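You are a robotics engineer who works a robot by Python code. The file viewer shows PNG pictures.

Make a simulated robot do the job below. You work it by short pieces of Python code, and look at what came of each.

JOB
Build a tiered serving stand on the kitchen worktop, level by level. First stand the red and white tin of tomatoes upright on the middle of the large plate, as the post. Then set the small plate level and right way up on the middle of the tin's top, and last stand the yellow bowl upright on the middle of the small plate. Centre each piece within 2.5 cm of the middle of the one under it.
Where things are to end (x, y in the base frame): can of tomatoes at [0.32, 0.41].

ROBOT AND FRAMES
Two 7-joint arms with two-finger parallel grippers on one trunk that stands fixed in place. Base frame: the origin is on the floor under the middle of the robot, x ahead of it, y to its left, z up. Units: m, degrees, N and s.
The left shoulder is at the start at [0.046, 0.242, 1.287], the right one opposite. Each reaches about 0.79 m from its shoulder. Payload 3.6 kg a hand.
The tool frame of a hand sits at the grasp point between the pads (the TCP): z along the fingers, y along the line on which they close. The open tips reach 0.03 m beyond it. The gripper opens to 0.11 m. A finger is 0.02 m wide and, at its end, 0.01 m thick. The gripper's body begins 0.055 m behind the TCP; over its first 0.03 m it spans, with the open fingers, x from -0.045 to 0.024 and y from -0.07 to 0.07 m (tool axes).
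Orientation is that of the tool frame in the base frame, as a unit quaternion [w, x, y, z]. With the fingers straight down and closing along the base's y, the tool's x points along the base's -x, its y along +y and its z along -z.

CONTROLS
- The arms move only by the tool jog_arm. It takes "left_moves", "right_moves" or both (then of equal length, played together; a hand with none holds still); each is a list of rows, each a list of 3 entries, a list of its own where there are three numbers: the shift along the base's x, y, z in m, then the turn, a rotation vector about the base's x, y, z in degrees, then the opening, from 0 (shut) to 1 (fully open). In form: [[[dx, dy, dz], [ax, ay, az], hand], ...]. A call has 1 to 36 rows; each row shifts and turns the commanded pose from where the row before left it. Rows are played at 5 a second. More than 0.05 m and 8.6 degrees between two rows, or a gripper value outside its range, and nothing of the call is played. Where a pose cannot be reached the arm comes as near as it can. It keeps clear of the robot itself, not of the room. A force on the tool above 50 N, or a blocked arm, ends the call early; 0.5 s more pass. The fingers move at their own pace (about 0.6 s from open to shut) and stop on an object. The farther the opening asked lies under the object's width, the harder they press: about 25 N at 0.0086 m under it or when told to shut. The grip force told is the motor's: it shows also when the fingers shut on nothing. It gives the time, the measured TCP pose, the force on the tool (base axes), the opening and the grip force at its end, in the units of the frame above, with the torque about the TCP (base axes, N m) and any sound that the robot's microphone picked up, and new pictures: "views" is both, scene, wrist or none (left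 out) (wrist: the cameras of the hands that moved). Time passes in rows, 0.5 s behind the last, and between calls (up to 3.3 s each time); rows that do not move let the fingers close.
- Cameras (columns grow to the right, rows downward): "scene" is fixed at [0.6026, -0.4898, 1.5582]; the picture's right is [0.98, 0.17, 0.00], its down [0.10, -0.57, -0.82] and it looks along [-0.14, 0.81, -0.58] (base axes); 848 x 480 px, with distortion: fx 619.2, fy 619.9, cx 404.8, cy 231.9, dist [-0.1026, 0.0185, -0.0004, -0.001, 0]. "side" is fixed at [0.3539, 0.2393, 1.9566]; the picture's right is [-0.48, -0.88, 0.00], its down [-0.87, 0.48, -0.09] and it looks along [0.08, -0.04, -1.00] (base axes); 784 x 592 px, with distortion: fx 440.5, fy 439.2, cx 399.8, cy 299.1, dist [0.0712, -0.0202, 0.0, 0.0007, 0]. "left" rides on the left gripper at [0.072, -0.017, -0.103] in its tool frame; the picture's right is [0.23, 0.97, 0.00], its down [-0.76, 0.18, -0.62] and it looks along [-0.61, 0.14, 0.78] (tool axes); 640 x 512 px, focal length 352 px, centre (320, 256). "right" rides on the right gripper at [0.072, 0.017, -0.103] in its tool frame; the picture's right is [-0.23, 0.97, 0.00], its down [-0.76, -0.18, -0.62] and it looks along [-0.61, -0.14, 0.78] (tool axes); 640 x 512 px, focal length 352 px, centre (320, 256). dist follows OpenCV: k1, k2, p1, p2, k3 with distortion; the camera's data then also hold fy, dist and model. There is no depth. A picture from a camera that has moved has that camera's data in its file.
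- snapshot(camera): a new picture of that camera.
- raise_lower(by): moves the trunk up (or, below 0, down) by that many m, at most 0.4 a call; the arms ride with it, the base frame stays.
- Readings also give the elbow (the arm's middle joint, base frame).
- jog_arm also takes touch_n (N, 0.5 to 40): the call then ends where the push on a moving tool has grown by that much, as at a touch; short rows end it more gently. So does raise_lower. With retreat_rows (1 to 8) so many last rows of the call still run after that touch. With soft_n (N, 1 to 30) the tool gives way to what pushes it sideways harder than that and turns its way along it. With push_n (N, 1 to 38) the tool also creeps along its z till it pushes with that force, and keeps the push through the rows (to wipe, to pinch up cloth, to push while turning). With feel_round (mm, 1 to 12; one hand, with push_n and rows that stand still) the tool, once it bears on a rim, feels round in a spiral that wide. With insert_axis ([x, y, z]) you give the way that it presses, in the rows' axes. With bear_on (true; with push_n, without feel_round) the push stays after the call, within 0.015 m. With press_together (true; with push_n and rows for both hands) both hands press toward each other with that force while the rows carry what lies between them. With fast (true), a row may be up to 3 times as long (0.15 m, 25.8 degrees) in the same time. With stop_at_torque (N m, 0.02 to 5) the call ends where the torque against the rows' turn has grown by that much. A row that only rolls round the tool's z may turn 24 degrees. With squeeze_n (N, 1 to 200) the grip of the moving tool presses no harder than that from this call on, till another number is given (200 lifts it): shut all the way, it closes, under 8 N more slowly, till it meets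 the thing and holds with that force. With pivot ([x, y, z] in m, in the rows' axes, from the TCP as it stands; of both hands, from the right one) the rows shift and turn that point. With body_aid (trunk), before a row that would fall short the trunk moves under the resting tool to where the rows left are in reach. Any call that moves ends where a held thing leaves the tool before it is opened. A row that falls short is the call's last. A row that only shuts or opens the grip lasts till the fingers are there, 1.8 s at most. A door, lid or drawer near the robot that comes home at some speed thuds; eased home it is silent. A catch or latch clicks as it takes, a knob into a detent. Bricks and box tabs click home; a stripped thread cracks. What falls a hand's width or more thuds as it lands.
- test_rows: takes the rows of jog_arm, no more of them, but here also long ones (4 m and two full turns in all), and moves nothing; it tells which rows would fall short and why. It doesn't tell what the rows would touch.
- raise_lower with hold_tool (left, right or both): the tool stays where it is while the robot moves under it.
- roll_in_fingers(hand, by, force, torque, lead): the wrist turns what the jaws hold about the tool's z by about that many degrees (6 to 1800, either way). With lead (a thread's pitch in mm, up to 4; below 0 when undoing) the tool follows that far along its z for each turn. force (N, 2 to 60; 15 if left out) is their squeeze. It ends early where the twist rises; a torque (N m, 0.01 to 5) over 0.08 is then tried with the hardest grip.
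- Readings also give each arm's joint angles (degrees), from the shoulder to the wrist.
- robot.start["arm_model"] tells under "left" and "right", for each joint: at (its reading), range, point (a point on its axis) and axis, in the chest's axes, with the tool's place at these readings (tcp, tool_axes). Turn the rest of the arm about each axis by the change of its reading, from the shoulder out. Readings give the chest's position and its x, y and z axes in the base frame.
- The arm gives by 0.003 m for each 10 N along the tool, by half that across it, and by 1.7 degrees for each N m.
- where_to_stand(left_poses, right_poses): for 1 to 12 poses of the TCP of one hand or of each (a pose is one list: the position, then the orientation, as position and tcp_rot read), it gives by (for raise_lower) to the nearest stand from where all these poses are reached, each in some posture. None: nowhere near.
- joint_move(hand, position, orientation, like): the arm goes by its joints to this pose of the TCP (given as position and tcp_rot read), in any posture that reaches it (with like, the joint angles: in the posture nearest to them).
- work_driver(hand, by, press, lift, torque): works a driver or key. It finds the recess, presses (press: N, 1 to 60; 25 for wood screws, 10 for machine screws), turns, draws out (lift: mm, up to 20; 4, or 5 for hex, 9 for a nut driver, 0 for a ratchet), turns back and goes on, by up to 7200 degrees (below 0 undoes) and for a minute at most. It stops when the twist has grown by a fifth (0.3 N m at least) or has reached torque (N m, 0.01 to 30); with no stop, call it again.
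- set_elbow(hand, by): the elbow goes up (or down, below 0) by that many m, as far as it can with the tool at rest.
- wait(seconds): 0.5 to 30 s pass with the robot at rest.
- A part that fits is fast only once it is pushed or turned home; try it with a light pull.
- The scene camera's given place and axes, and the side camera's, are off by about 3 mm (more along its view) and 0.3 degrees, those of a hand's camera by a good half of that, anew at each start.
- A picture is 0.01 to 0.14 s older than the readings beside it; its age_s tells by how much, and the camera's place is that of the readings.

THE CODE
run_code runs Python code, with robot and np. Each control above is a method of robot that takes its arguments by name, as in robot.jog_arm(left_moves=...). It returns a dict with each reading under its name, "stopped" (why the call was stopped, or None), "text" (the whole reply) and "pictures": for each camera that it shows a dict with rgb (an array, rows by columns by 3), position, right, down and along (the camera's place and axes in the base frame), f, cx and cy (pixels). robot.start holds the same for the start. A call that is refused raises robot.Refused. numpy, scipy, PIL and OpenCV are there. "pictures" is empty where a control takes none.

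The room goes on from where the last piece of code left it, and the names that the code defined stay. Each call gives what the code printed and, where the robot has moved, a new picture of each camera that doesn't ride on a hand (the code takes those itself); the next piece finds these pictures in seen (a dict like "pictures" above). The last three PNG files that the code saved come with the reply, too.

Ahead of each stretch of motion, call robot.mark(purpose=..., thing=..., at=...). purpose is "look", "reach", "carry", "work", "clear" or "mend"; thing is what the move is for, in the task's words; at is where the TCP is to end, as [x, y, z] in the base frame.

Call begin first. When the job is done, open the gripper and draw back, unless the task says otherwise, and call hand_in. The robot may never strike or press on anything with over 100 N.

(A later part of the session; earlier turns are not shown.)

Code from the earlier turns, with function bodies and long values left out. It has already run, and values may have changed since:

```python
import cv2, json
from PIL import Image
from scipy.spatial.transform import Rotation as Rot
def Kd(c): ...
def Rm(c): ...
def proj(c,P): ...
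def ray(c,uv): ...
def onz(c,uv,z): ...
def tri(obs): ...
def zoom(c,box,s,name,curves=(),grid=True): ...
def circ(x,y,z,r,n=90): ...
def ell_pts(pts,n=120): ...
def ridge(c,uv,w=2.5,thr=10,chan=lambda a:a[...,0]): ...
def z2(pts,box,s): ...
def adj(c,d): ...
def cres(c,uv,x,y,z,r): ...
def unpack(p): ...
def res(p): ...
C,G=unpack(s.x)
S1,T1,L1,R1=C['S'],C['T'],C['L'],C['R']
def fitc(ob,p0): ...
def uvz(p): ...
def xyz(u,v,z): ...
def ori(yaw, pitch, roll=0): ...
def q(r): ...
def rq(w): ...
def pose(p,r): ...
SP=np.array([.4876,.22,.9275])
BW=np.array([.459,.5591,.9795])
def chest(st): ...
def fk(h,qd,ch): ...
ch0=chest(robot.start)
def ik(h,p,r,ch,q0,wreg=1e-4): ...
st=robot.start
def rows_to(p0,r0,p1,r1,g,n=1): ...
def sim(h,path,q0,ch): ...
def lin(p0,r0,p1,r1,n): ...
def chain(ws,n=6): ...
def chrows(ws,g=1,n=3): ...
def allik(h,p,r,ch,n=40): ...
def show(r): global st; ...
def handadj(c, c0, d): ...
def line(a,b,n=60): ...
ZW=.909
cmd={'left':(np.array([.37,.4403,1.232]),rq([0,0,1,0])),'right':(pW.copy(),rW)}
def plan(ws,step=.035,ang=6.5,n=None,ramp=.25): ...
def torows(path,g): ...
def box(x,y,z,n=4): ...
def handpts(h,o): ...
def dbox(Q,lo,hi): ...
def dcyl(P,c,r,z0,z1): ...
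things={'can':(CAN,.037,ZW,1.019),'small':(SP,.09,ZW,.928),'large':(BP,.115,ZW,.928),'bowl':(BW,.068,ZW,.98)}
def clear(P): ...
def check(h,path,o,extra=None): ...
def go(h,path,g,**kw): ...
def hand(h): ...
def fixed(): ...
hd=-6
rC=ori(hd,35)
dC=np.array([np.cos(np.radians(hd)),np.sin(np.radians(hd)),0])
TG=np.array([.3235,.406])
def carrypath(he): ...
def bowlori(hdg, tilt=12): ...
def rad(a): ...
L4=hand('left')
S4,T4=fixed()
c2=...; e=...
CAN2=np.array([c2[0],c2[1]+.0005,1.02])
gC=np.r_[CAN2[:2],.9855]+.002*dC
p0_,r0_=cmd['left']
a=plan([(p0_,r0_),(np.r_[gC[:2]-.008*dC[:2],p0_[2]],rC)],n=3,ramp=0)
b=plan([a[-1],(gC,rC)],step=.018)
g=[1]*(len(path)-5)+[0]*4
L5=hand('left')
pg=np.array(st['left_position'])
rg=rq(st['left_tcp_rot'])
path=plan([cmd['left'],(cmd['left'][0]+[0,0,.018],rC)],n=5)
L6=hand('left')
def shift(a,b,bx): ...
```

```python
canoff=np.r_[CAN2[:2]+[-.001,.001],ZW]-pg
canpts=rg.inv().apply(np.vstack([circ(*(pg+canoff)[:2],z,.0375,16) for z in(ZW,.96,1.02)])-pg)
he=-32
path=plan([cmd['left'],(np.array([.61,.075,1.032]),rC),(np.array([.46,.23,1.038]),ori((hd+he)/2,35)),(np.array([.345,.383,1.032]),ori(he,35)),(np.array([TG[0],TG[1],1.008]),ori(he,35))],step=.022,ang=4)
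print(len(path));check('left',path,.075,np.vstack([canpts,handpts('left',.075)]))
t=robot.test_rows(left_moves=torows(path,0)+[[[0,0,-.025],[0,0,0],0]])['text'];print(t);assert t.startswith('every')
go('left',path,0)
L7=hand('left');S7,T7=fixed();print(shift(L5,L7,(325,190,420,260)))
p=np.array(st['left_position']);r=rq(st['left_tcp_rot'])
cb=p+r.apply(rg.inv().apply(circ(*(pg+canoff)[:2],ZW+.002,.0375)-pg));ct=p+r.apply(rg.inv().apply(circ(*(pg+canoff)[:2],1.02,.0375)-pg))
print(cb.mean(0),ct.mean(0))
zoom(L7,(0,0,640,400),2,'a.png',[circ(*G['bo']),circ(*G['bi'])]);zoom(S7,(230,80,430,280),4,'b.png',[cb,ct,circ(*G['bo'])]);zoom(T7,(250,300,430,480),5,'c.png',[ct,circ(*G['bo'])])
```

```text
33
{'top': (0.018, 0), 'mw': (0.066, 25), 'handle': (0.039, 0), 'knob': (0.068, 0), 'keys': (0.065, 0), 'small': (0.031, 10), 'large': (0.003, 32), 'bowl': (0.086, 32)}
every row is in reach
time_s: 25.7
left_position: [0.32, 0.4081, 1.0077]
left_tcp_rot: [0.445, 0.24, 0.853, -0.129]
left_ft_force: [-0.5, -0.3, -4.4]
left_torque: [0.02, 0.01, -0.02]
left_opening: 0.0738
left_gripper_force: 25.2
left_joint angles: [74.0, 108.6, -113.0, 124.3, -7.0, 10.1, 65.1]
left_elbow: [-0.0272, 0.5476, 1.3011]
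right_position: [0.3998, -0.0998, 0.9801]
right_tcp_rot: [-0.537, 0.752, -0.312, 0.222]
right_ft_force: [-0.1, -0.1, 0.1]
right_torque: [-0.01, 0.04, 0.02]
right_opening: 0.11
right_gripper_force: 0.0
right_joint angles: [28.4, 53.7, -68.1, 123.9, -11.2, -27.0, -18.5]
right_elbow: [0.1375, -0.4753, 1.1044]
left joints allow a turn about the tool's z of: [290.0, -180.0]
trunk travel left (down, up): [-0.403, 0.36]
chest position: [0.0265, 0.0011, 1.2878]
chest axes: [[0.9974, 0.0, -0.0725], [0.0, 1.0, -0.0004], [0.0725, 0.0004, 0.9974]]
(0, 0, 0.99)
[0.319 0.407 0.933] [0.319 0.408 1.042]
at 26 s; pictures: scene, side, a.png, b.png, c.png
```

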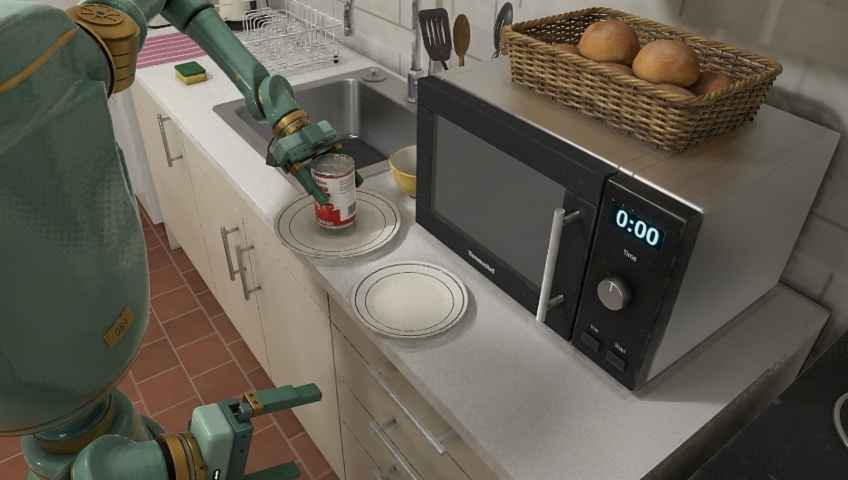

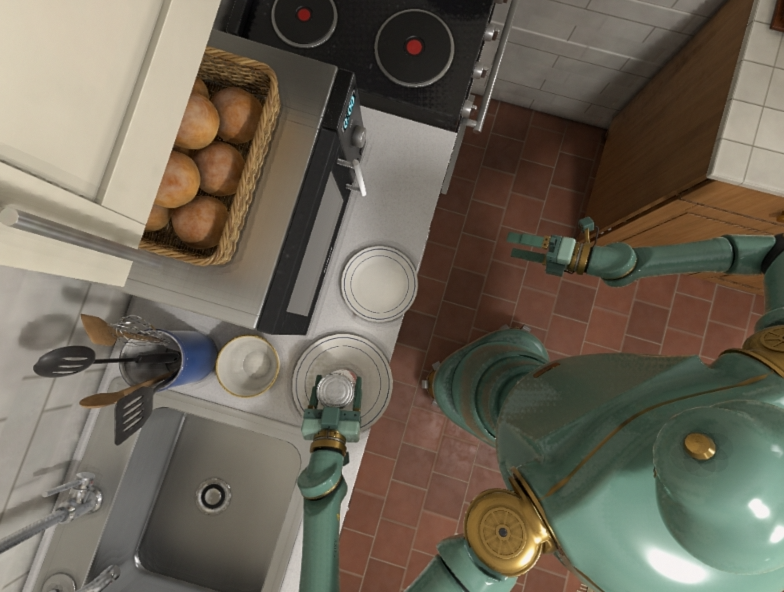

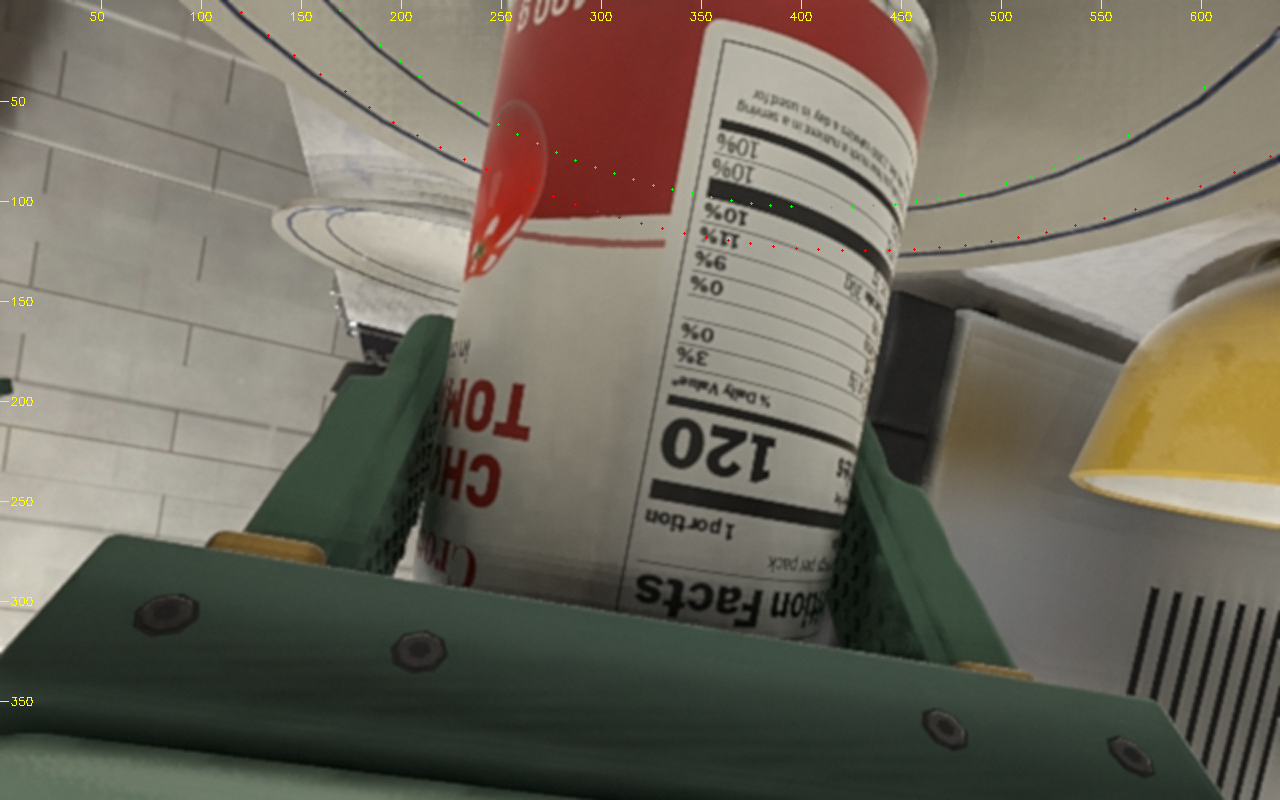

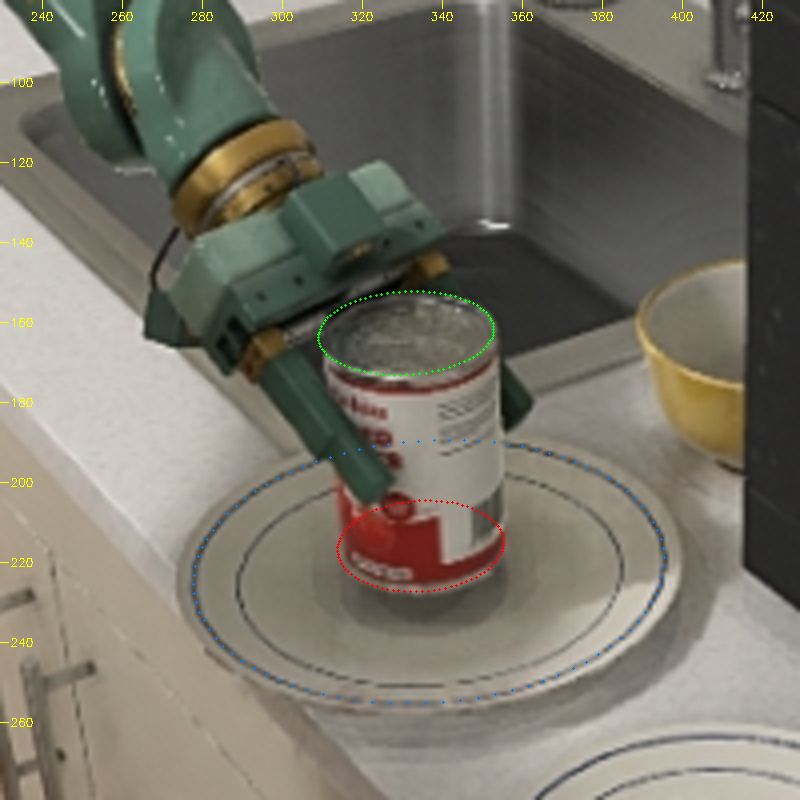

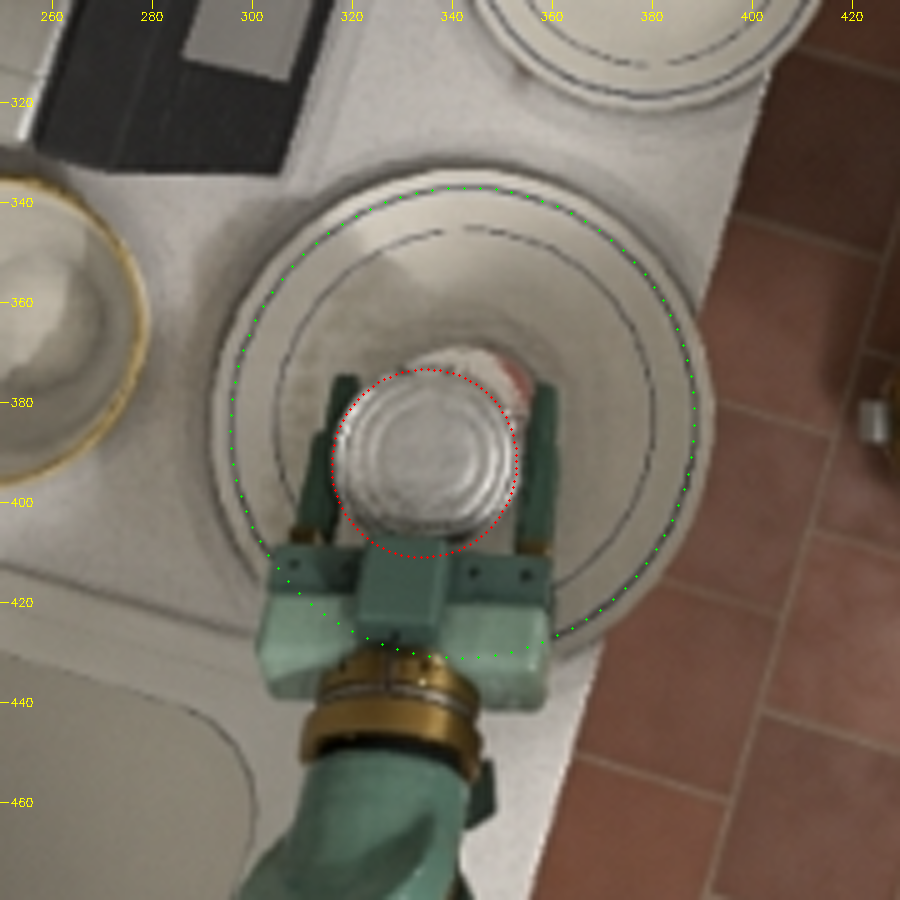

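```python
p0_,r0_=cmd['left']
path=[(p0_+d,r0_) for d in np.array([[0,0,0],[.001,0,-.005],[.002,0,-.010]]+[[.002,0,-z] for z in np.arange(.012,.0261,.002)])]
go('left',path,0,touch_n=3.5)
L8=hand('left');print(shift(L5,L8,(325,190,420,260)))
```

```text
time_s: 27.8
left_position: [0.3227, 0.407, 0.9904]
left_tcp_rot: [0.444, 0.242, 0.853, -0.127]
left_ft_force: [-0.7, 0.6, -4.1]
left_torque: [0.06, -0.02, 0.05]
left_opening: 0.0738
left_gripper_force: 25.4
left_joint angles: [80.9, 106.9, -121.0, 122.1, -4.9, 9.6, 61.3]
left_elbow: [-0.0222, 0.5475, 1.2876]
right_position: [0.3996, -0.0999, 0.9801]
right_tcp_rot: [-0.537, 0.752, -0.312, 0.222]
right_ft_force: [-0.8, 0.0, 0.1]
right_torque: [-0.01, 0.01, 0.0]
right_opening: 0.11
right_gripper_force: 0.0
right_joint angles: [28.4, 53.7, -68.1, 123.9, -11.2, -27.0, -18.5]
right_elbow: [0.1375, -0.4753, 1.1044]
left joints allow a turn about the tool's z of: [290.0, -180.0]
trunk travel left (down, up): [-0.401, 0.362]
chest position: [0.0262, 0.0009, 1.2878]
chest axes: [[0.9974, 0.0, -0.0723], [0.0, 1.0, -0.0001], [0.0723, 0.0001, 0.9974]]
stopped in row 8 (left hand): the force on the tool changed by as much as was asked; the commanded pose now lies on the row's line, as far along as the tool got
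(0, 0, 0.99)
at 28 s; pictures: scene, side
```

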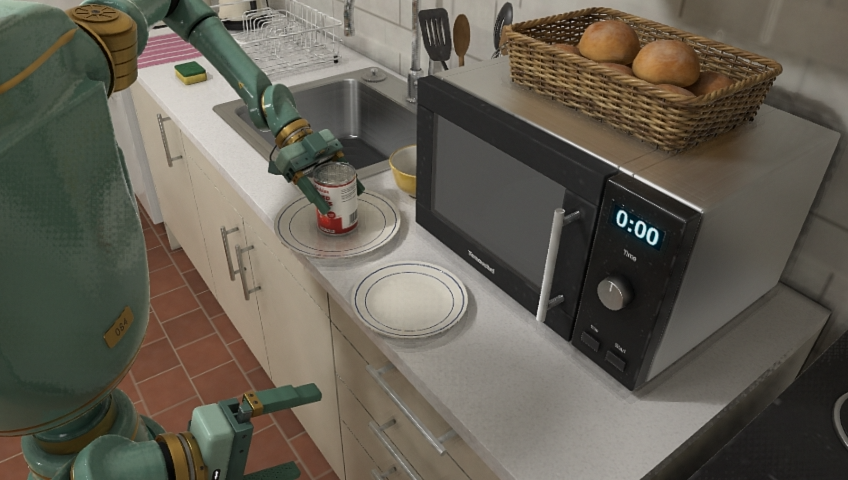

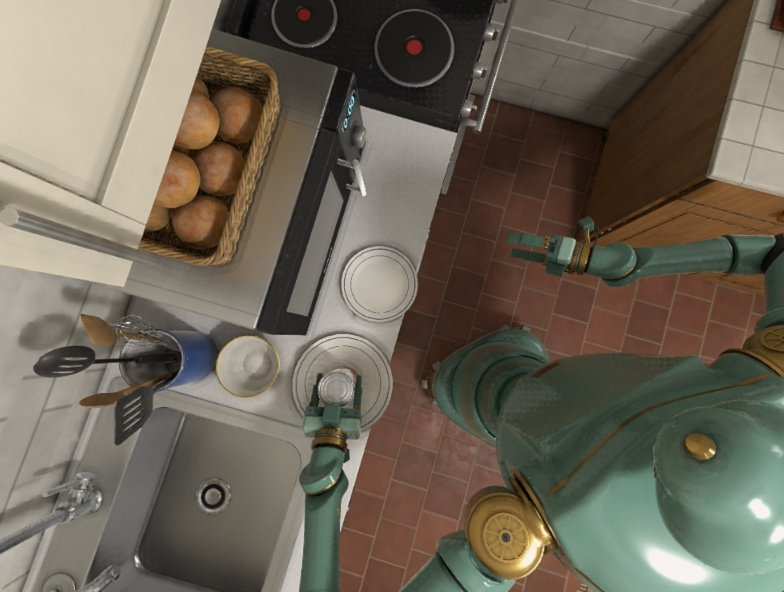

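```python
things['can']=(np.array([.3227,.406]),.0375,.914,1.024)
things['tier']=(np.array([.3227,.406]),.09,1.02,1.045)
def bori(a,cam,tilt=12): # a: side of the bowl that is gripped; cam +1: camera at a+90, -1: at a-90
    r=bowlori(a-90,tilt);return r if cam>0 else r*Rot.from_euler('z',180,degrees=True)
for a,cam in((135,1),(145,1),(165,-1)):
    p=BW+.065*rad(a)+[0,0,.005];print(a,cam);check('left',[(p,bori(a,cam))],.04)
    S=allik('left',p,bori(a,cam),ch0,24)
    for x,pts in sorted(S,key=lambda s:(np.sign(s[0][5]),s[1][3][2])):print('  ',x.round(0),pts[3])
```

```text
135 1
{'top': (0.04, 0), 'mw': (0.104, 0), 'crock': (0.048, 0), 'tools': (0.01, 0), 'large': (0.091, 0), 'bowl': (-0.021, 0), 'can': (0.097, 0), 'tier': (0.044, 0)}
   [  25.   51.   14.   68.   96. -125.   65.] [0.139 0.49  1.119]
   [  64.   16.   76.   68.    5. -132.   18.] [0.3   0.357 1.146]
   [  70.   15.   83.   68.  -10. -124.    8.] [0.314 0.352 1.17 ]
   [ 26.  70. -18.  68. 112. -98.  59.] [0.114 0.533 1.192]
   [ 39.  76. -41.  68. 118. -88.  55.] [0.116 0.541 1.224]
   [ 79.  80. -94.  68. 128. -76.  49.] [0.126 0.544 1.263]
   [-56. 110.  17.  68. 151. -59.  34.] [0.161 0.532 1.322]
   [ 113.   32.  141.   68. -111.  -62.  -17.] [0.293 0.425 1.349]
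   [ -55.  130.  -15.   68. -163.  -50.    4.] [0.226 0.487 1.363]
   [ -55.  130.  -15.   68. -163.  -50.    4.] [0.226 0.487 1.363]
   [ -55.  130.  -15.   68. -163.  -50.    4.] [0.226 0.487 1.363]
   [  23.   62.   -1.   68. -147.  110.  171.] [0.121 0.517 1.156]
   [ 71.  15.  84.  68.  83. 123. 102.] [0.316 0.352 1.173]
   [ 73.  15.  87.  68.  81. 120. 102.] [0.319 0.351 1.182]
145 1
{'top': (0.04, 0), 'mw': (0.1, 0), 'crock': (0.05, 0), 'tools': (0.023, 0), 'large': (0.086, 0), 'bowl': (-0.021, 0), 'can': (0.087, 0), 'tier': (0.037, 0)}
   [  51.   17.   62.   75.   36. -146.   48.] [0.265 0.36  1.098]
   [  17.   57.    9.   75.  100. -115.   76.] [0.109 0.508 1.133]
   [ 20.  75. -19.  75. 112. -90.  70.] [0.097 0.541 1.208]
   [  89.   83. -107.   75.  125.  -71.   61.] [0.112 0.548 1.273]
   [-54. 104.  24.  75. 136. -60.  54.] [0.131 0.543 1.31 ]
   [-50. 107.  15.  75. 141. -56.  50.] [0.14  0.539 1.322]
   [ -55.  138.  -26.   75. -141.  -46.   -2.] [0.252 0.46  1.379]
   [ -53.  135.  -23.   75. -151.  -44.    3.] [0.24 0.47 1.38]
   [ 55.  15.  68.  75.  94. 141. 109.] [0.282 0.351 1.113]
   [ 64.  13.  78.  75.  87. 131. 108.] [0.306 0.339 1.143]
   [  16.   67.   -4.   74. -136.  101. -169.] [0.098 0.529 1.174]
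   [  32.   80.  -38.   74. -111.   83. -160.] [0.1   0.546 1.233]
   [  63.   83.  -77.   74. -101.   75. -158.] [0.107 0.548 1.258]
   [ 90.  14. 109.  75.  71.  94. 115.] [0.34  0.346 1.259]
   [ 103.   82. -124.   75.  -90.   68. -158.] [0.116 0.548 1.282]
   [ 117.   80. -142.   75.  -84.   64. -158.] [0.123 0.546 1.296]
   [ -53.  104.   22.   74.  -75.   59. -159.] [0.133 0.542 1.312]
   [-50. 130. -17.  74. -10.  43. 171.] [0.218 0.488 1.377]
   [-53. 134. -21.  74.   2.  44. 163.] [0.234 0.475 1.379]
   [-53. 134. -21.  74.   2.  44. 163.] [0.234 0.475 1.379]
165 -1
{'top': (0.04, 0), 'mw': (0.081, 0), 'crock': (0.076, 0), 'tools': (0.016, 0), 'large': (0.063, 0), 'bowl': (-0.021, 0), 'can': (0.101, 0), 'tier': (0.048, 0)}
   [  52.    9.   67.   86.   26. -142. -122.] [0.277 0.32  1.091]
   [  4.  69.   3.  86. 102. -96. -81.] [0.074 0.534 1.175]
   [ 12.  82. -20.  86. 108. -77. -86.] [0.079 0.55  1.239]
   [ 70.  87. -86.  86. 113. -68. -89.] [0.089 0.552 1.27 ]
   [ 115.   86. -135.   86.  115.  -64.  -91.] [0.094 0.552 1.284]
   [-38. 103.   8.  86. 123. -53. -97.] [0.115 0.546 1.323]
   [ -36.  108.    1.   86.  129.  -47. -102.] [0.129 0.54  1.341]
   [ -46.  135.  -23.   86. -163.  -30. -155.] [0.225 0.473 1.401]
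   [ 27.  28.  39.  86. 135. 150. -25.] [0.169 0.404 1.049]
   [ 62.   6.  78.  86.  89. 130. -54.] [0.309 0.304 1.13 ]
   [ 62.   6.  78.  86.  89. 129. -54.] [0.31  0.304 1.131]
   [   6.   79.  -11.   86. -120.   82.   49.] [0.076 0.548 1.223]
   [   8.   80.  -15.   86. -118.   80.   50.] [0.078 0.549 1.231]
   [  65.   87.  -81.   86. -105.   69.   53.] [0.088 0.552 1.269]
   [ 98.  10. 116.  86.  73.  81. -47.] [0.348 0.324 1.293]
   [100.  11. 118.  86.  72.  78. -46.] [0.346 0.329 1.302]
at 28 s; pictures: none, as the robot has not moved
```

```python
things.pop('tier')
p0_=np.array(st['left_position']);r0_=ori(he,35);cmd['left']=(p0_,r0_)
pB=p0_-.04*rad(he)+[0,0,.085];rB=ori(he+5,45)
ret=plan([(p0_,r0_),(p0_-.02*rad(he)+[0,0,.035],ori(he,37)),(pB,rB)],step=.03)
check('left',ret,.11)
qB=sim('left',ret,st['left_joint angles'],ch0)[-1][0];print(qB.round(0))
aB=142
pH=BW+.065*rad(aB)+xyz(-.05,.015,.115);rH=bori(aB,1)
qH,e,a,pts=ik('left',pH,rH,ch0,np.array([60,85,-65,90,125,-90,65.]),1e-4);print(pH,qH.round(0),e,a,pts[3])
jp=[fk('left',qB+(qH-qB)*t,ch0)[:2] for t in np.linspace(0,1,21)]
for p,r in jp[::2]:print(p,r.apply([0,0,1]))
check('left',jp,.11)
print(robot.test_rows(left_moves=torows(ret,1))['text'])
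```

```text
{'top': (0.05, 0), 'mw': (0.083, 0), 'large': (0.035, 0), 'bowl': (0.066, 0), 'can': (0.014, 0)}
[ 38. 124. -77. 134.  -9.   9.  83.]
[0.362 0.574 1.095] [ 62.  96. -63.  93. 128. -91.  75.] 3.7080684233264705e-07 0.00010482860654095926 [0.045 0.555 1.304]
[0.289 0.428 1.075] [ 0.63  -0.321 -0.707]
[0.326 0.473 1.085] [ 0.732 -0.157 -0.663]
[0.351 0.518 1.093] [ 0.772  0.013 -0.635]
[0.366 0.56  1.097] [ 0.755  0.17  -0.633]
[0.372 0.594 1.098] [ 0.693  0.29  -0.66 ]
[0.371 0.618 1.094] [ 0.599  0.36  -0.715]
[0.367 0.631 1.088] [ 0.493  0.368 -0.788]
[0.363 0.63  1.083] [ 0.388  0.314 -0.866]
[0.36  0.619 1.08 ] [ 0.296  0.204 -0.933]
[0.36  0.599 1.084] [ 0.221  0.051 -0.974]
[0.362 0.574 1.094] [ 0.164 -0.128 -0.978]
{'mw': (0.086, 5), 'crock': (0.09, 13), 'tools': (0.046, 9), 'large': (0.119, 0), 'bowl': (0.075, 15), 'can': (0.027, 1)}
every row is in reach
at 28 s; pictures: scene, side
```

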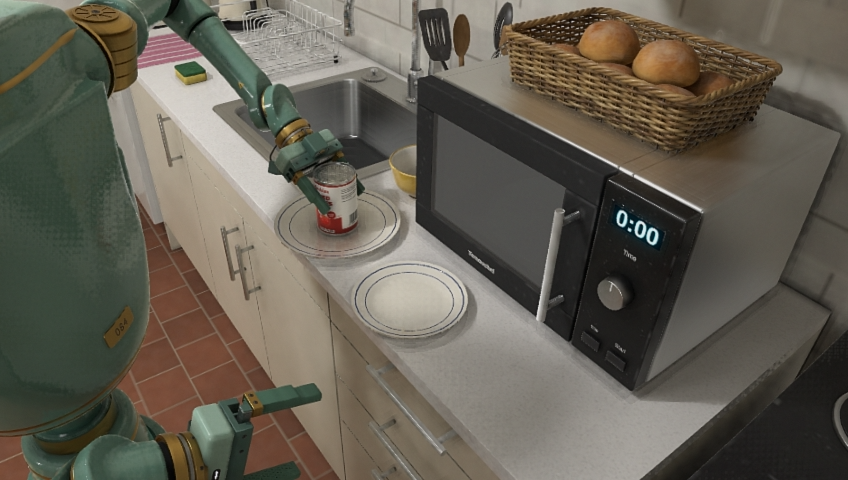

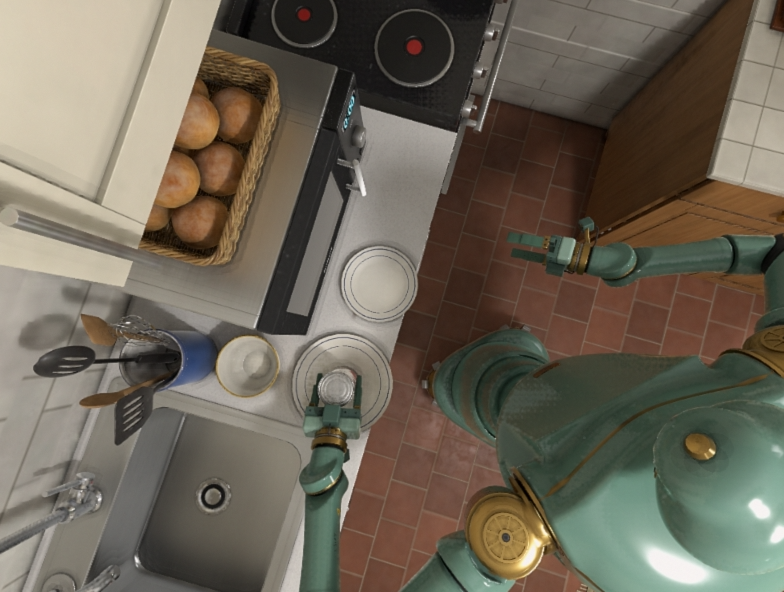

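```python
print('spout',uvz(tri([(T1,(115,572)),(S1,(348,33))])[0]))
robot.mark(purpose='clear',thing='red and white tin of tomatoes',at=pB.tolist())
dn=np.array([0,0,-.0007])
path=[ret[0],(ret[0][0]+dn,r0_),(ret[0][0]+dn,r0_),(ret[0][0]+dn,r0_)]+ret[1:]
go('left',path,[0,1,1]+[1]*(len(ret)-1))
qB=np.array(st['left_joint angles'])
jp=[fk('left',qB+(qH-qB)*t,ch0)[:2] for t in np.linspace(0,1,21)];check('left',jp,.11)
for p,r in jp[::4]:print(p,r.apply([0,0,1]))
```

```text
spout [0.778 0.444 1.122]
time_s: 30.0
left_position: [0.2886, 0.4285, 1.0742]
left_tcp_rot: [0.373, 0.216, 0.898, -0.091]
left_ft_force: [-0.2, 0.0, -0.2]
left_torque: [-0.01, 0.0, 0.0]
left_opening: 0.1099
left_gripper_force: 0.0
left_joint angles: [38.8, 123.8, -77.3, 134.1, -9.2, 9.5, 82.4]
left_elbow: [-0.0361, 0.5168, 1.4129]
right_position: [0.3997, -0.1, 0.9801]
right_tcp_rot: [-0.537, 0.752, -0.312, 0.222]
right_ft_force: [-0.2, -0.7, -0.2]
right_torque: [-0.03, -0.02, -0.02]
right_opening: 0.11
right_gripper_force: 0.0
right_joint angles: [28.4, 53.7, -68.1, 123.9, -11.3, -27.0, -18.5]
right_elbow: [0.1375, -0.4753, 1.1044]
left joints allow a turn about the tool's z of: [310.0, -180.0]
trunk travel left (down, up): [-0.401, 0.362]
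chest position: [0.0263, 0.0009, 1.2878]
chest axes: [[0.9974, -0.0001, -0.0723], [0.0001, 1.0, -0.0002], [0.0723, 0.0002, 0.9974]]
{'mw': (0.087, 5), 'crock': (0.089, 13), 'tools': (0.045, 9), 'large': (0.119, 0), 'bowl': (0.075, 15), 'can': (0.027, 1)}
[0.288 0.43  1.076] [ 0.631 -0.323 -0.705]
[0.351 0.519 1.093] [ 0.774  0.012 -0.633]
[0.372 0.595 1.098] [ 0.696  0.29  -0.657]
[0.367 0.632 1.089] [ 0.496  0.368 -0.786]
[0.36  0.62  1.081] [ 0.298  0.204 -0.933]
[0.362 0.574 1.094] [ 0.164 -0.128 -0.978]
at 30 s; pictures: scene, side
```

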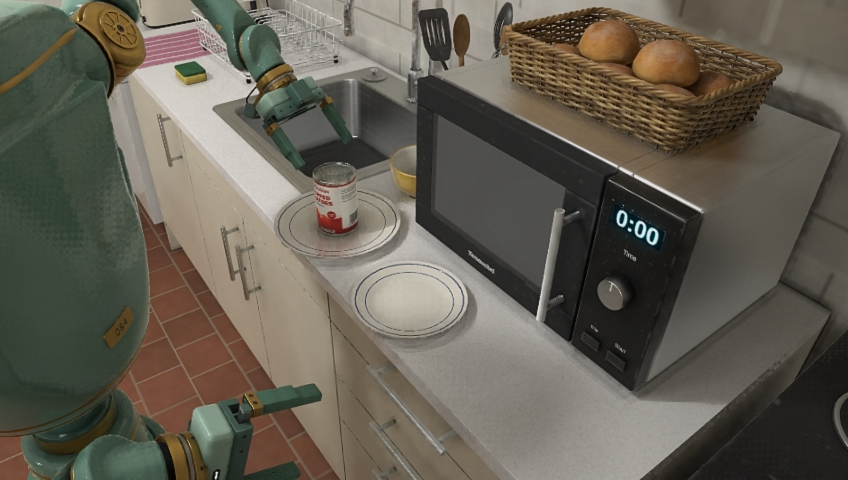

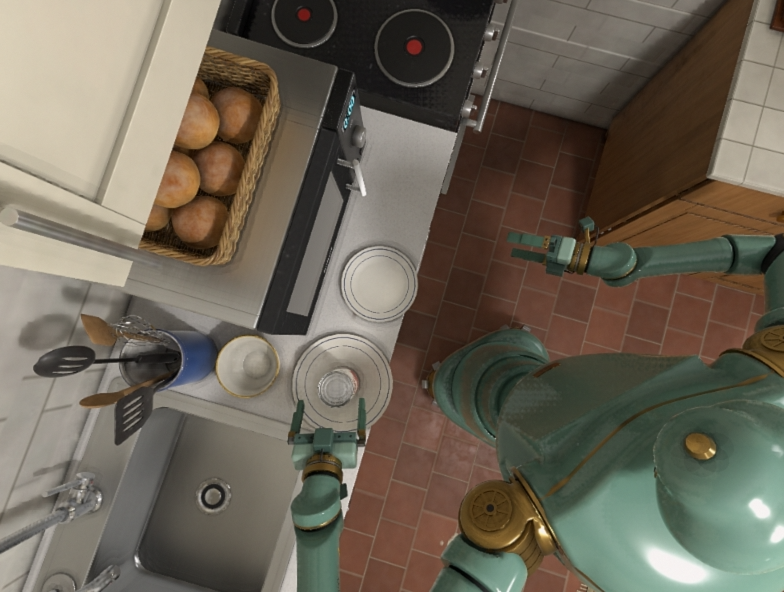

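```python
L9=hand('left');S9,T9=fixed()
robot.mark(purpose='reach',thing='yellow bowl',at=pH.tolist())
show(robot.joint_move(hand='left',position=pH.tolist(),orientation=q(rH),like=qH.round(1).tolist()));cmd['left']=(pH.copy(),rH)
L10=hand('left')
zoom(L9,(0,0,640,400),2,'a.png',[circ(.3227,.406,1.024,.0375),circ(*G['bo'])]);zoom(L10,(0,0,640,400),2,'b.png',[circ(*BW,.0675)])
a=zoom(S9,(290,140,380,250),6,None,[circ(.3227,.406,1.024,.0375,30)]);b=zoom(T9,(295,335,385,445),6,None,[circ(.3227,.406,1.024,.0375,30)]);Image.fromarray(np.hstack([a,b])).save('c.png')
```

```text
time_s: 33.2
left_position: [0.3621, 0.5736, 1.0939]
left_tcp_rot: [0.048, -0.437, 0.893, -0.095]
left_ft_force: [0.3, 0.4, 0.2]
left_torque: [-0.01, 0.02, 0.02]
left_opening: 0.1099
left_gripper_force: 0.0
left_joint angles: [54.2, 97.5, -55.7, 93.2, 129.0, -89.4, 74.0]
left_elbow: [0.0444, 0.5511, 1.3071]
right_position: [0.3996, -0.1001, 0.9802]
right_tcp_rot: [-0.537, 0.752, -0.312, 0.222]
right_ft_force: [0.6, 0.1, 0.3]
right_torque: [-0.02, 0.01, 0.01]
right_opening: 0.11
right_gripper_force: 0.0
right_joint angles: [28.8, 54.0, -68.2, 124.5, -10.7, -27.4, -18.6]
right_elbow: [0.1404, -0.4792, 1.0997]
trunk travel left (down, up): [-0.401, 0.362]
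chest position: [0.0265, -0.0006, 1.2855]
chest axes: [[0.9973, 0.0, -0.0739], [0.0, 1.0, -0.0001], [0.0739, 0.0001, 0.9973]]
at 33 s; pictures: scene, side, a.png, b.png, c.png
```

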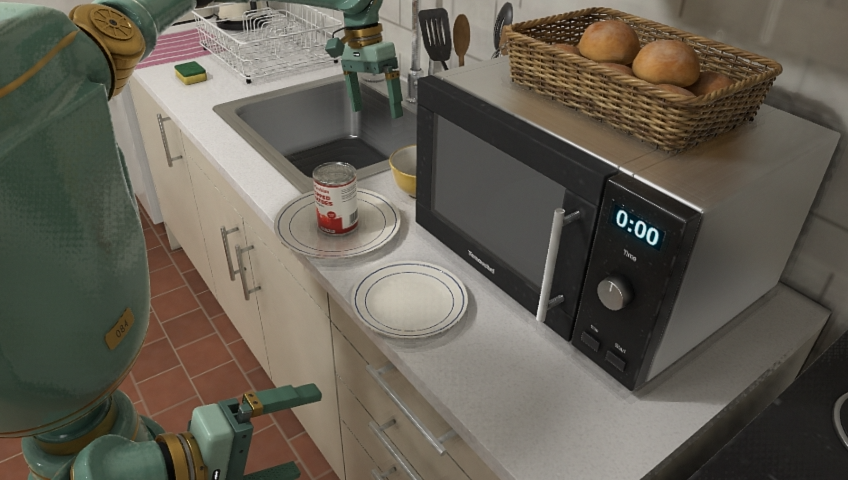

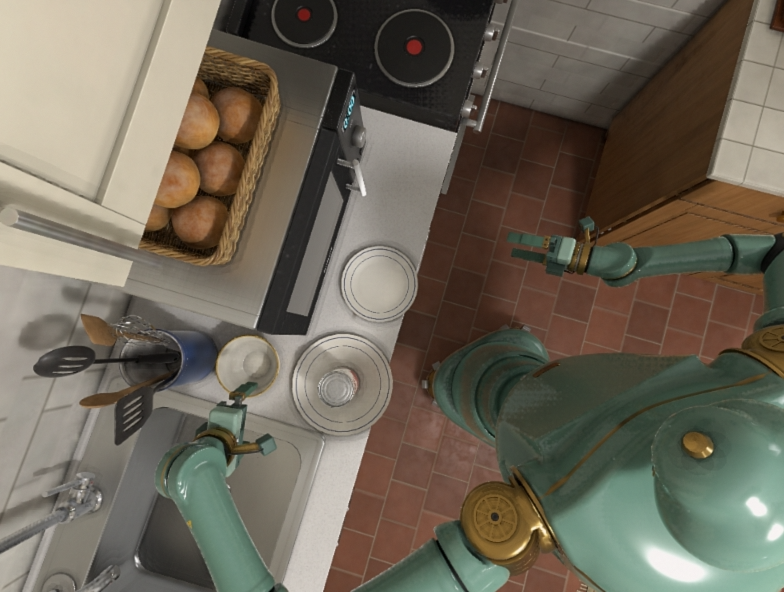

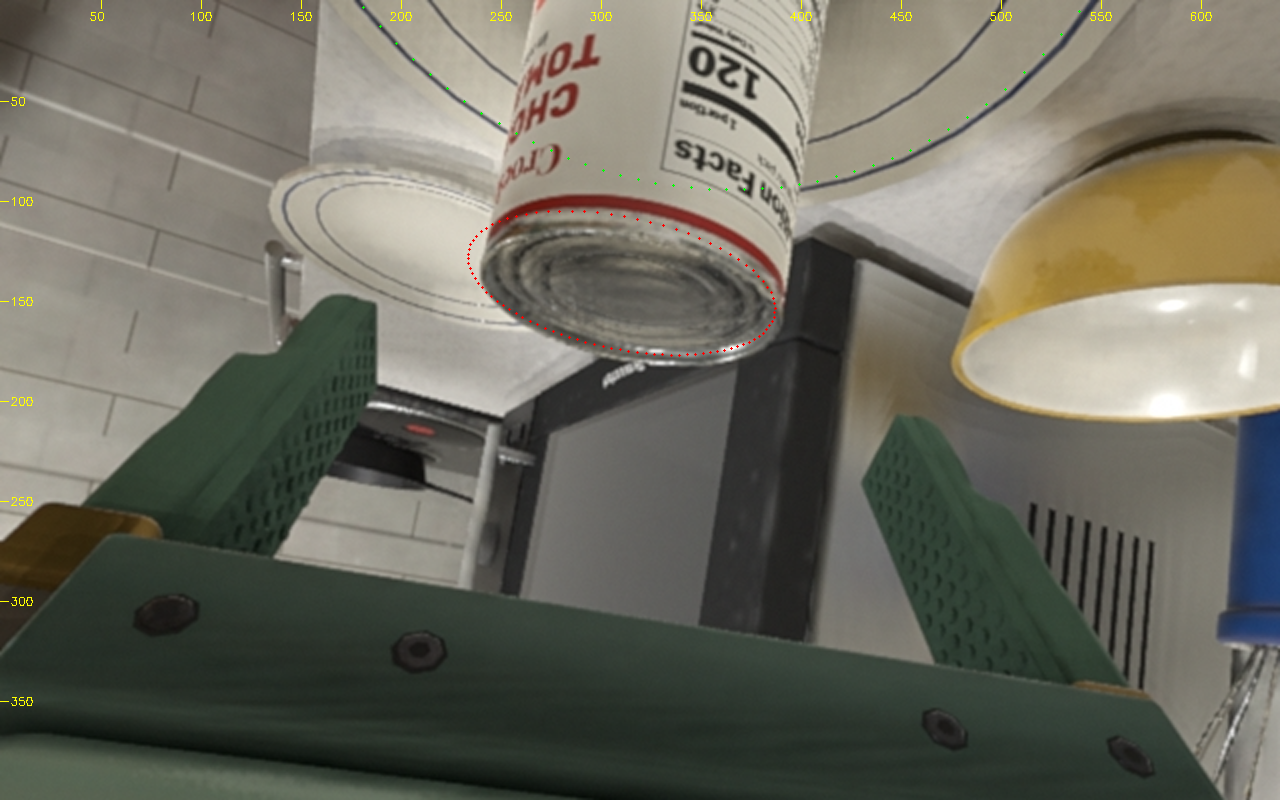

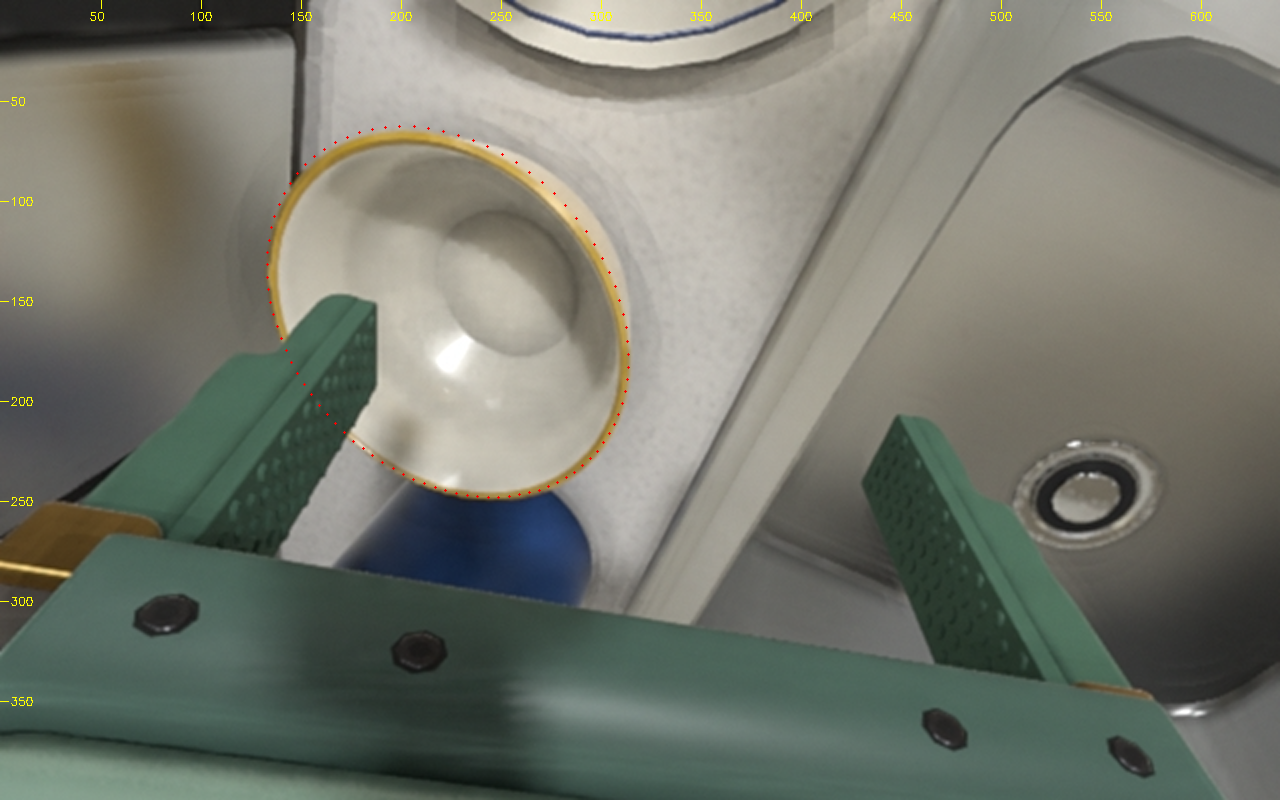

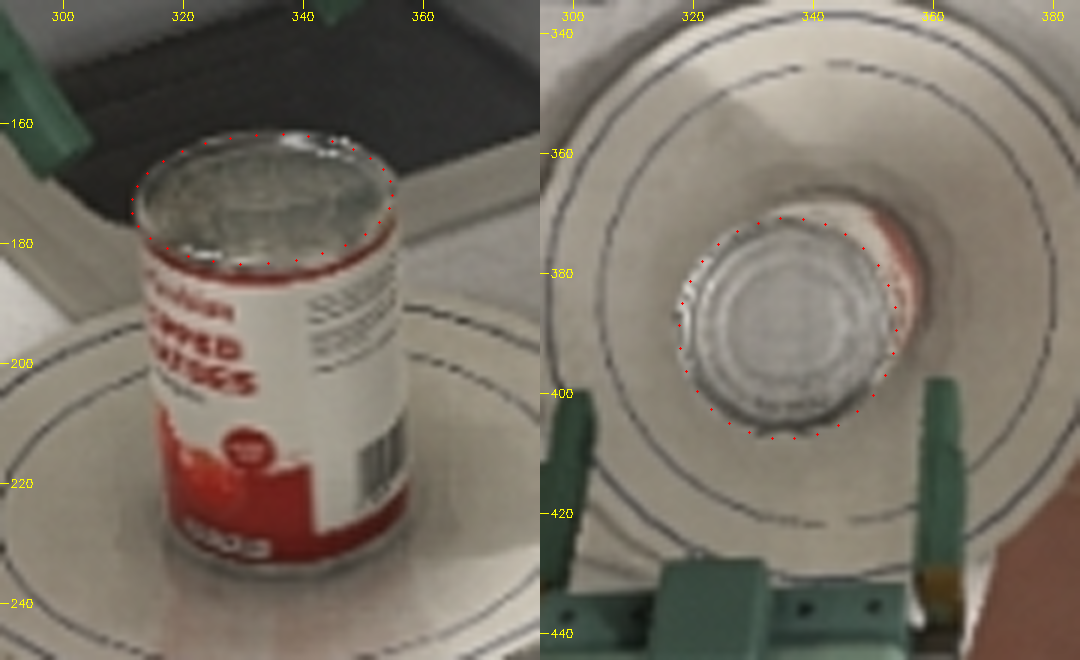

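```python
POST=np.array([.3237,.4062,1.024]);things['can']=(POST,.0375,.914,1.024)
rP=ori(45,19,-90);ax=rP.apply([0,0,1])
gP=xyz(.3983,-.1892,.9298);preP=gP-.035*ax
path=plan([cmd['right'],(xyz(.30,-.225,.958),rP),(preP,rP)],step=.03)
check('right',path,.05)
gs=np.linspace(1,.2,len(path))[1:];gs[-3:]=.2
fin=torows(plan([(preP,rP),(gP,rP)]),.2)
ws=[(gP,rP),(gP+[0,0,.05],rP),(xyz(.41,-.17,1.06),ori(52,19,-90)),(POST-.102*rad(88)+[0,0,.04],ori(88,19,-90)),(POST-.102*rad(88)+[0,0,.015],ori(88,19,-90)),(POST-.16*rad(88)+[0,0,.035],ori(88,19,-90))]
t=robot.test_rows(right_moves=torows(path,gs)+fin+chrows(ws,0,2))['text'];print(t)
assert t.startswith('every')
robot.mark(purpose='reach',thing='small plate',at=gP.tolist())
go('right',path,gs)
R3=hand('right');S3,T3=fixed()
def fingers(h,o):
    p=np.array(st[h+'_position']);r=rq(st[h+'_tcp_rot']);P=[]
    for s_ in(1,-1):
        for x in(-.01,.01):P.append(line([x,s_*o/2,-.03],[x,s_*o/2,.03],20))
        P.append(line([-.01,s_*o/2,.03],[.01,s_*o/2,.03],8));P.append(line([.01,s_*o/2,.03],[.01,s_*(o/2+.01),.03],5))
    return p+r.apply(np.vstack(P))
zoom(R3,(200,0,520,320),3,'a.png',[circ(*G['so']),circ(*G['si']),circ(SP[0],SP[1],.9272,.0897),line(xyz(.4247,-.35,.909),xyz(.4247,-.05,.909)),fingers('right',st['right_opening'])])
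zoom(R3,(200,0,520,320),3,'b.png')
```

```text
{'top': (0.039, 11), 'small': (0.025, 11)}
every row is in reach
time_s: 35.9
left_position: [0.3621, 0.574, 1.0936]
left_tcp_rot: [0.048, -0.437, 0.893, -0.095]
left_ft_force: [0.1, 0.0, -0.1]
left_torque: [0.0, 0.02, 0.01]
left_opening: 0.1099
left_gripper_force: 0.1
left_joint angles: [54.0, 97.3, -56.1, 93.1, 128.6, -88.8, 73.7]
left_elbow: [0.0435, 0.5531, 1.3094]
right_position: [0.3924, 0.127, 0.9401]
right_tcp_rot: [-0.538, 0.751, -0.313, 0.222]
right_ft_force: [0.0, -0.4, 0.5]
right_torque: [0.0, 0.03, 0.0]
right_opening: 0.0221
right_gripper_force: 0.1
right_joint angles: [28.8, 11.9, -75.3, 99.6, -13.4, -44.5, -22.2]
right_elbow: [0.1817, -0.2802, 1.0076]
right joints allow a turn about the tool's z of: [100.0, -240.0]
trunk travel left (down, up): [-0.401, 0.362]
chest position: [0.0267, 0.0002, 1.2888]
chest axes: [[0.9974, 0.0, -0.0722], [0.0, 1.0, -0.0002], [0.0722, 0.0002, 0.9974]]
at 36 s; pictures: scene, side, a.png, b.png
```

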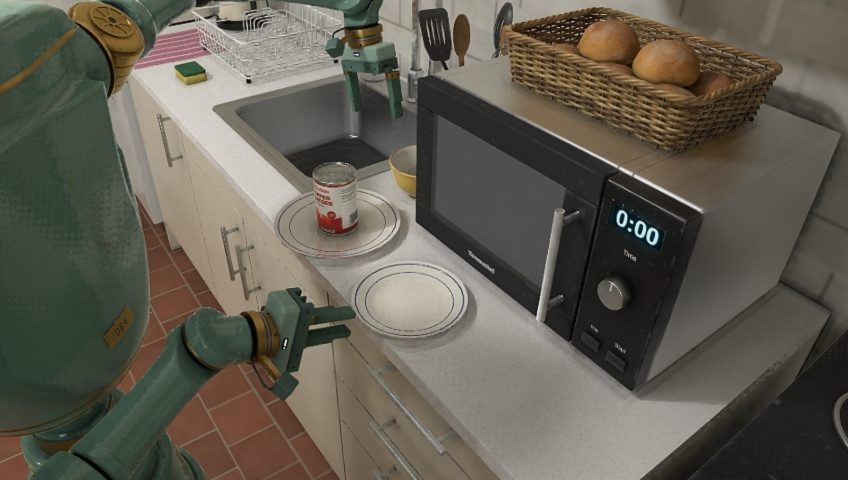

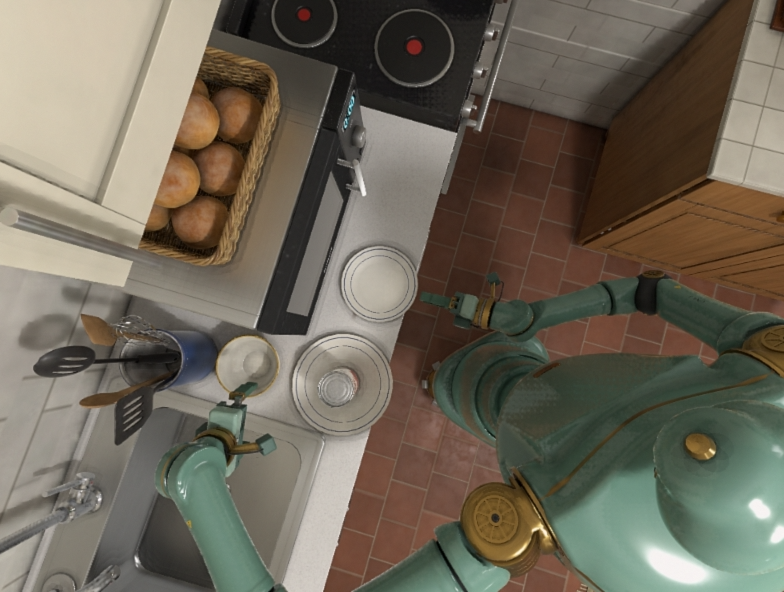

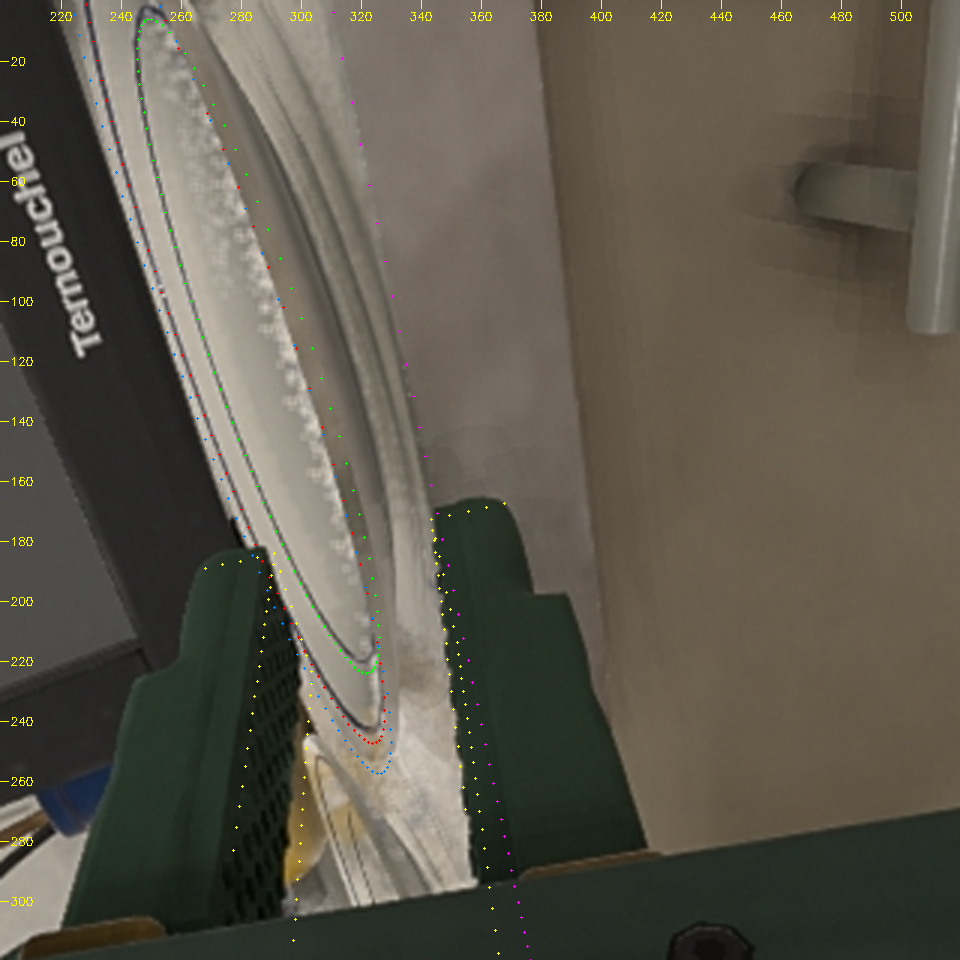

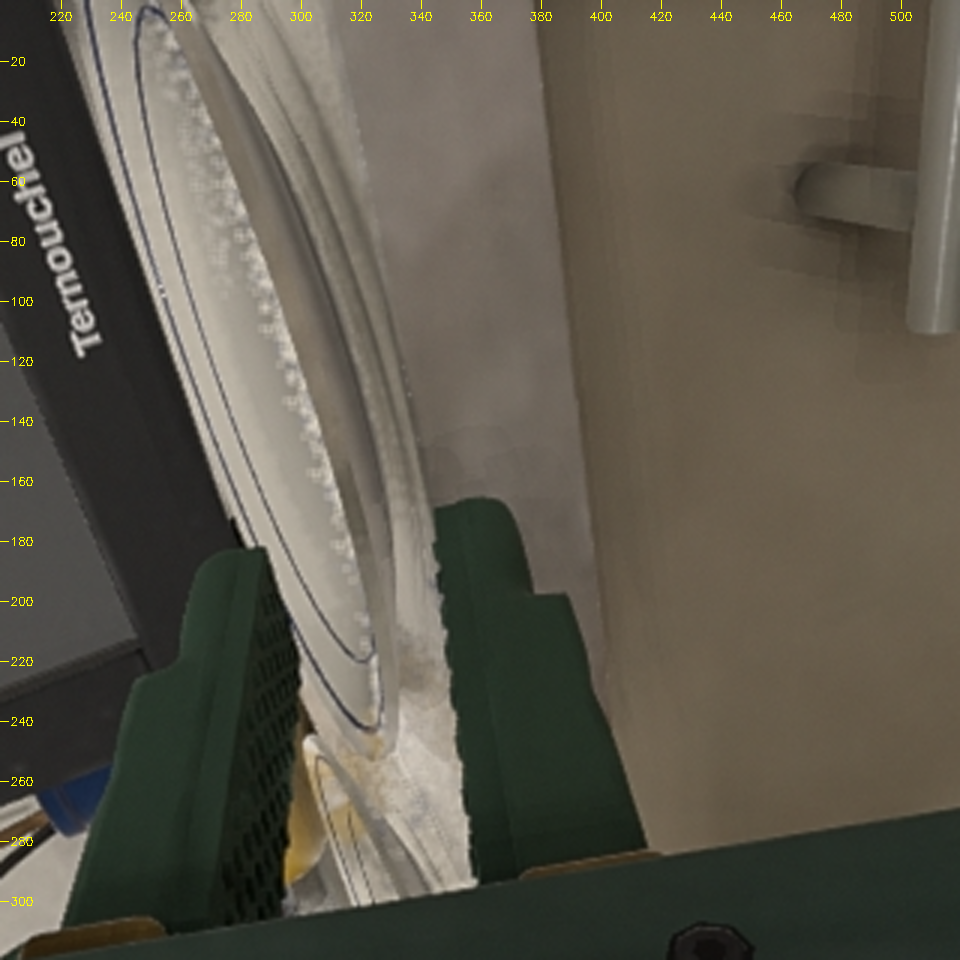

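```python
pm=np.array(st['right_position']);d=gP-pm;print(uvz(d))
path=[(cmd['right'][0]+d*t,rP) for t in(0,.15,.35,.55,.7,.82,.92,1)]
go('right',path,.165,touch_n=2.5)
print(uvz(st['right_position']))
R4=hand('right');S4,T4=fixed()
zoom(R4,(200,60,440,320),4,'a.png',[circ(*G['so']),circ(*G['si']),circ(SP[0],SP[1],.9272,.0897),line(xyz(.4247,-.35,.909),xyz(.4247,-.05,.909)),fingers('right',st['right_opening'])])
zoom(R4,(200,60,440,320),4,'b.png')
a=zoom(S4,(320,270,420,360),7,None);b=zoom(T4,(380,255,450,345),7,None);Image.fromarray(np.hstack([a,b])).save('c.png')
```

```text
[ 0.031 -0.002 -0.01 ]
time_s: 37.7
left_position: [0.3621, 0.574, 1.0936]
left_tcp_rot: [0.048, -0.437, 0.893, -0.095]
left_ft_force: [0.0, 1.0, -0.3]
left_torque: [0.01, -0.02, 0.01]
left_opening: 0.1099
left_gripper_force: 0.1
left_joint angles: [54.0, 97.3, -56.1, 93.1, 128.6, -88.8, 73.8]
left_elbow: [0.0435, 0.5531, 1.3094]
right_position: [0.4159, 0.1464, 0.9287]
right_tcp_rot: [-0.538, 0.751, -0.313, 0.22]
right_ft_force: [0.2, 0.1, 0.8]
right_torque: [0.06, -0.01, -0.01]
right_opening: 0.0182
right_gripper_force: 0.1
right_joint angles: [30.9, 7.6, -74.9, 91.3, -14.8, -40.3, -21.8]
right_elbow: [0.1926, -0.2552, 1.0116]
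right joints allow a turn about the tool's z of: [80.0, -240.0]
trunk travel left (down, up): [-0.401, 0.362]
chest position: [0.0267, 0.0002, 1.2888]
chest axes: [[0.9974, 0.0, -0.0723], [0.0, 1.0, -0.0003], [0.0723, 0.0003, 0.9974]]
[ 0.398 -0.191  0.929]
at 38 s; pictures: scene, side, a.png, b.png, c.png
```

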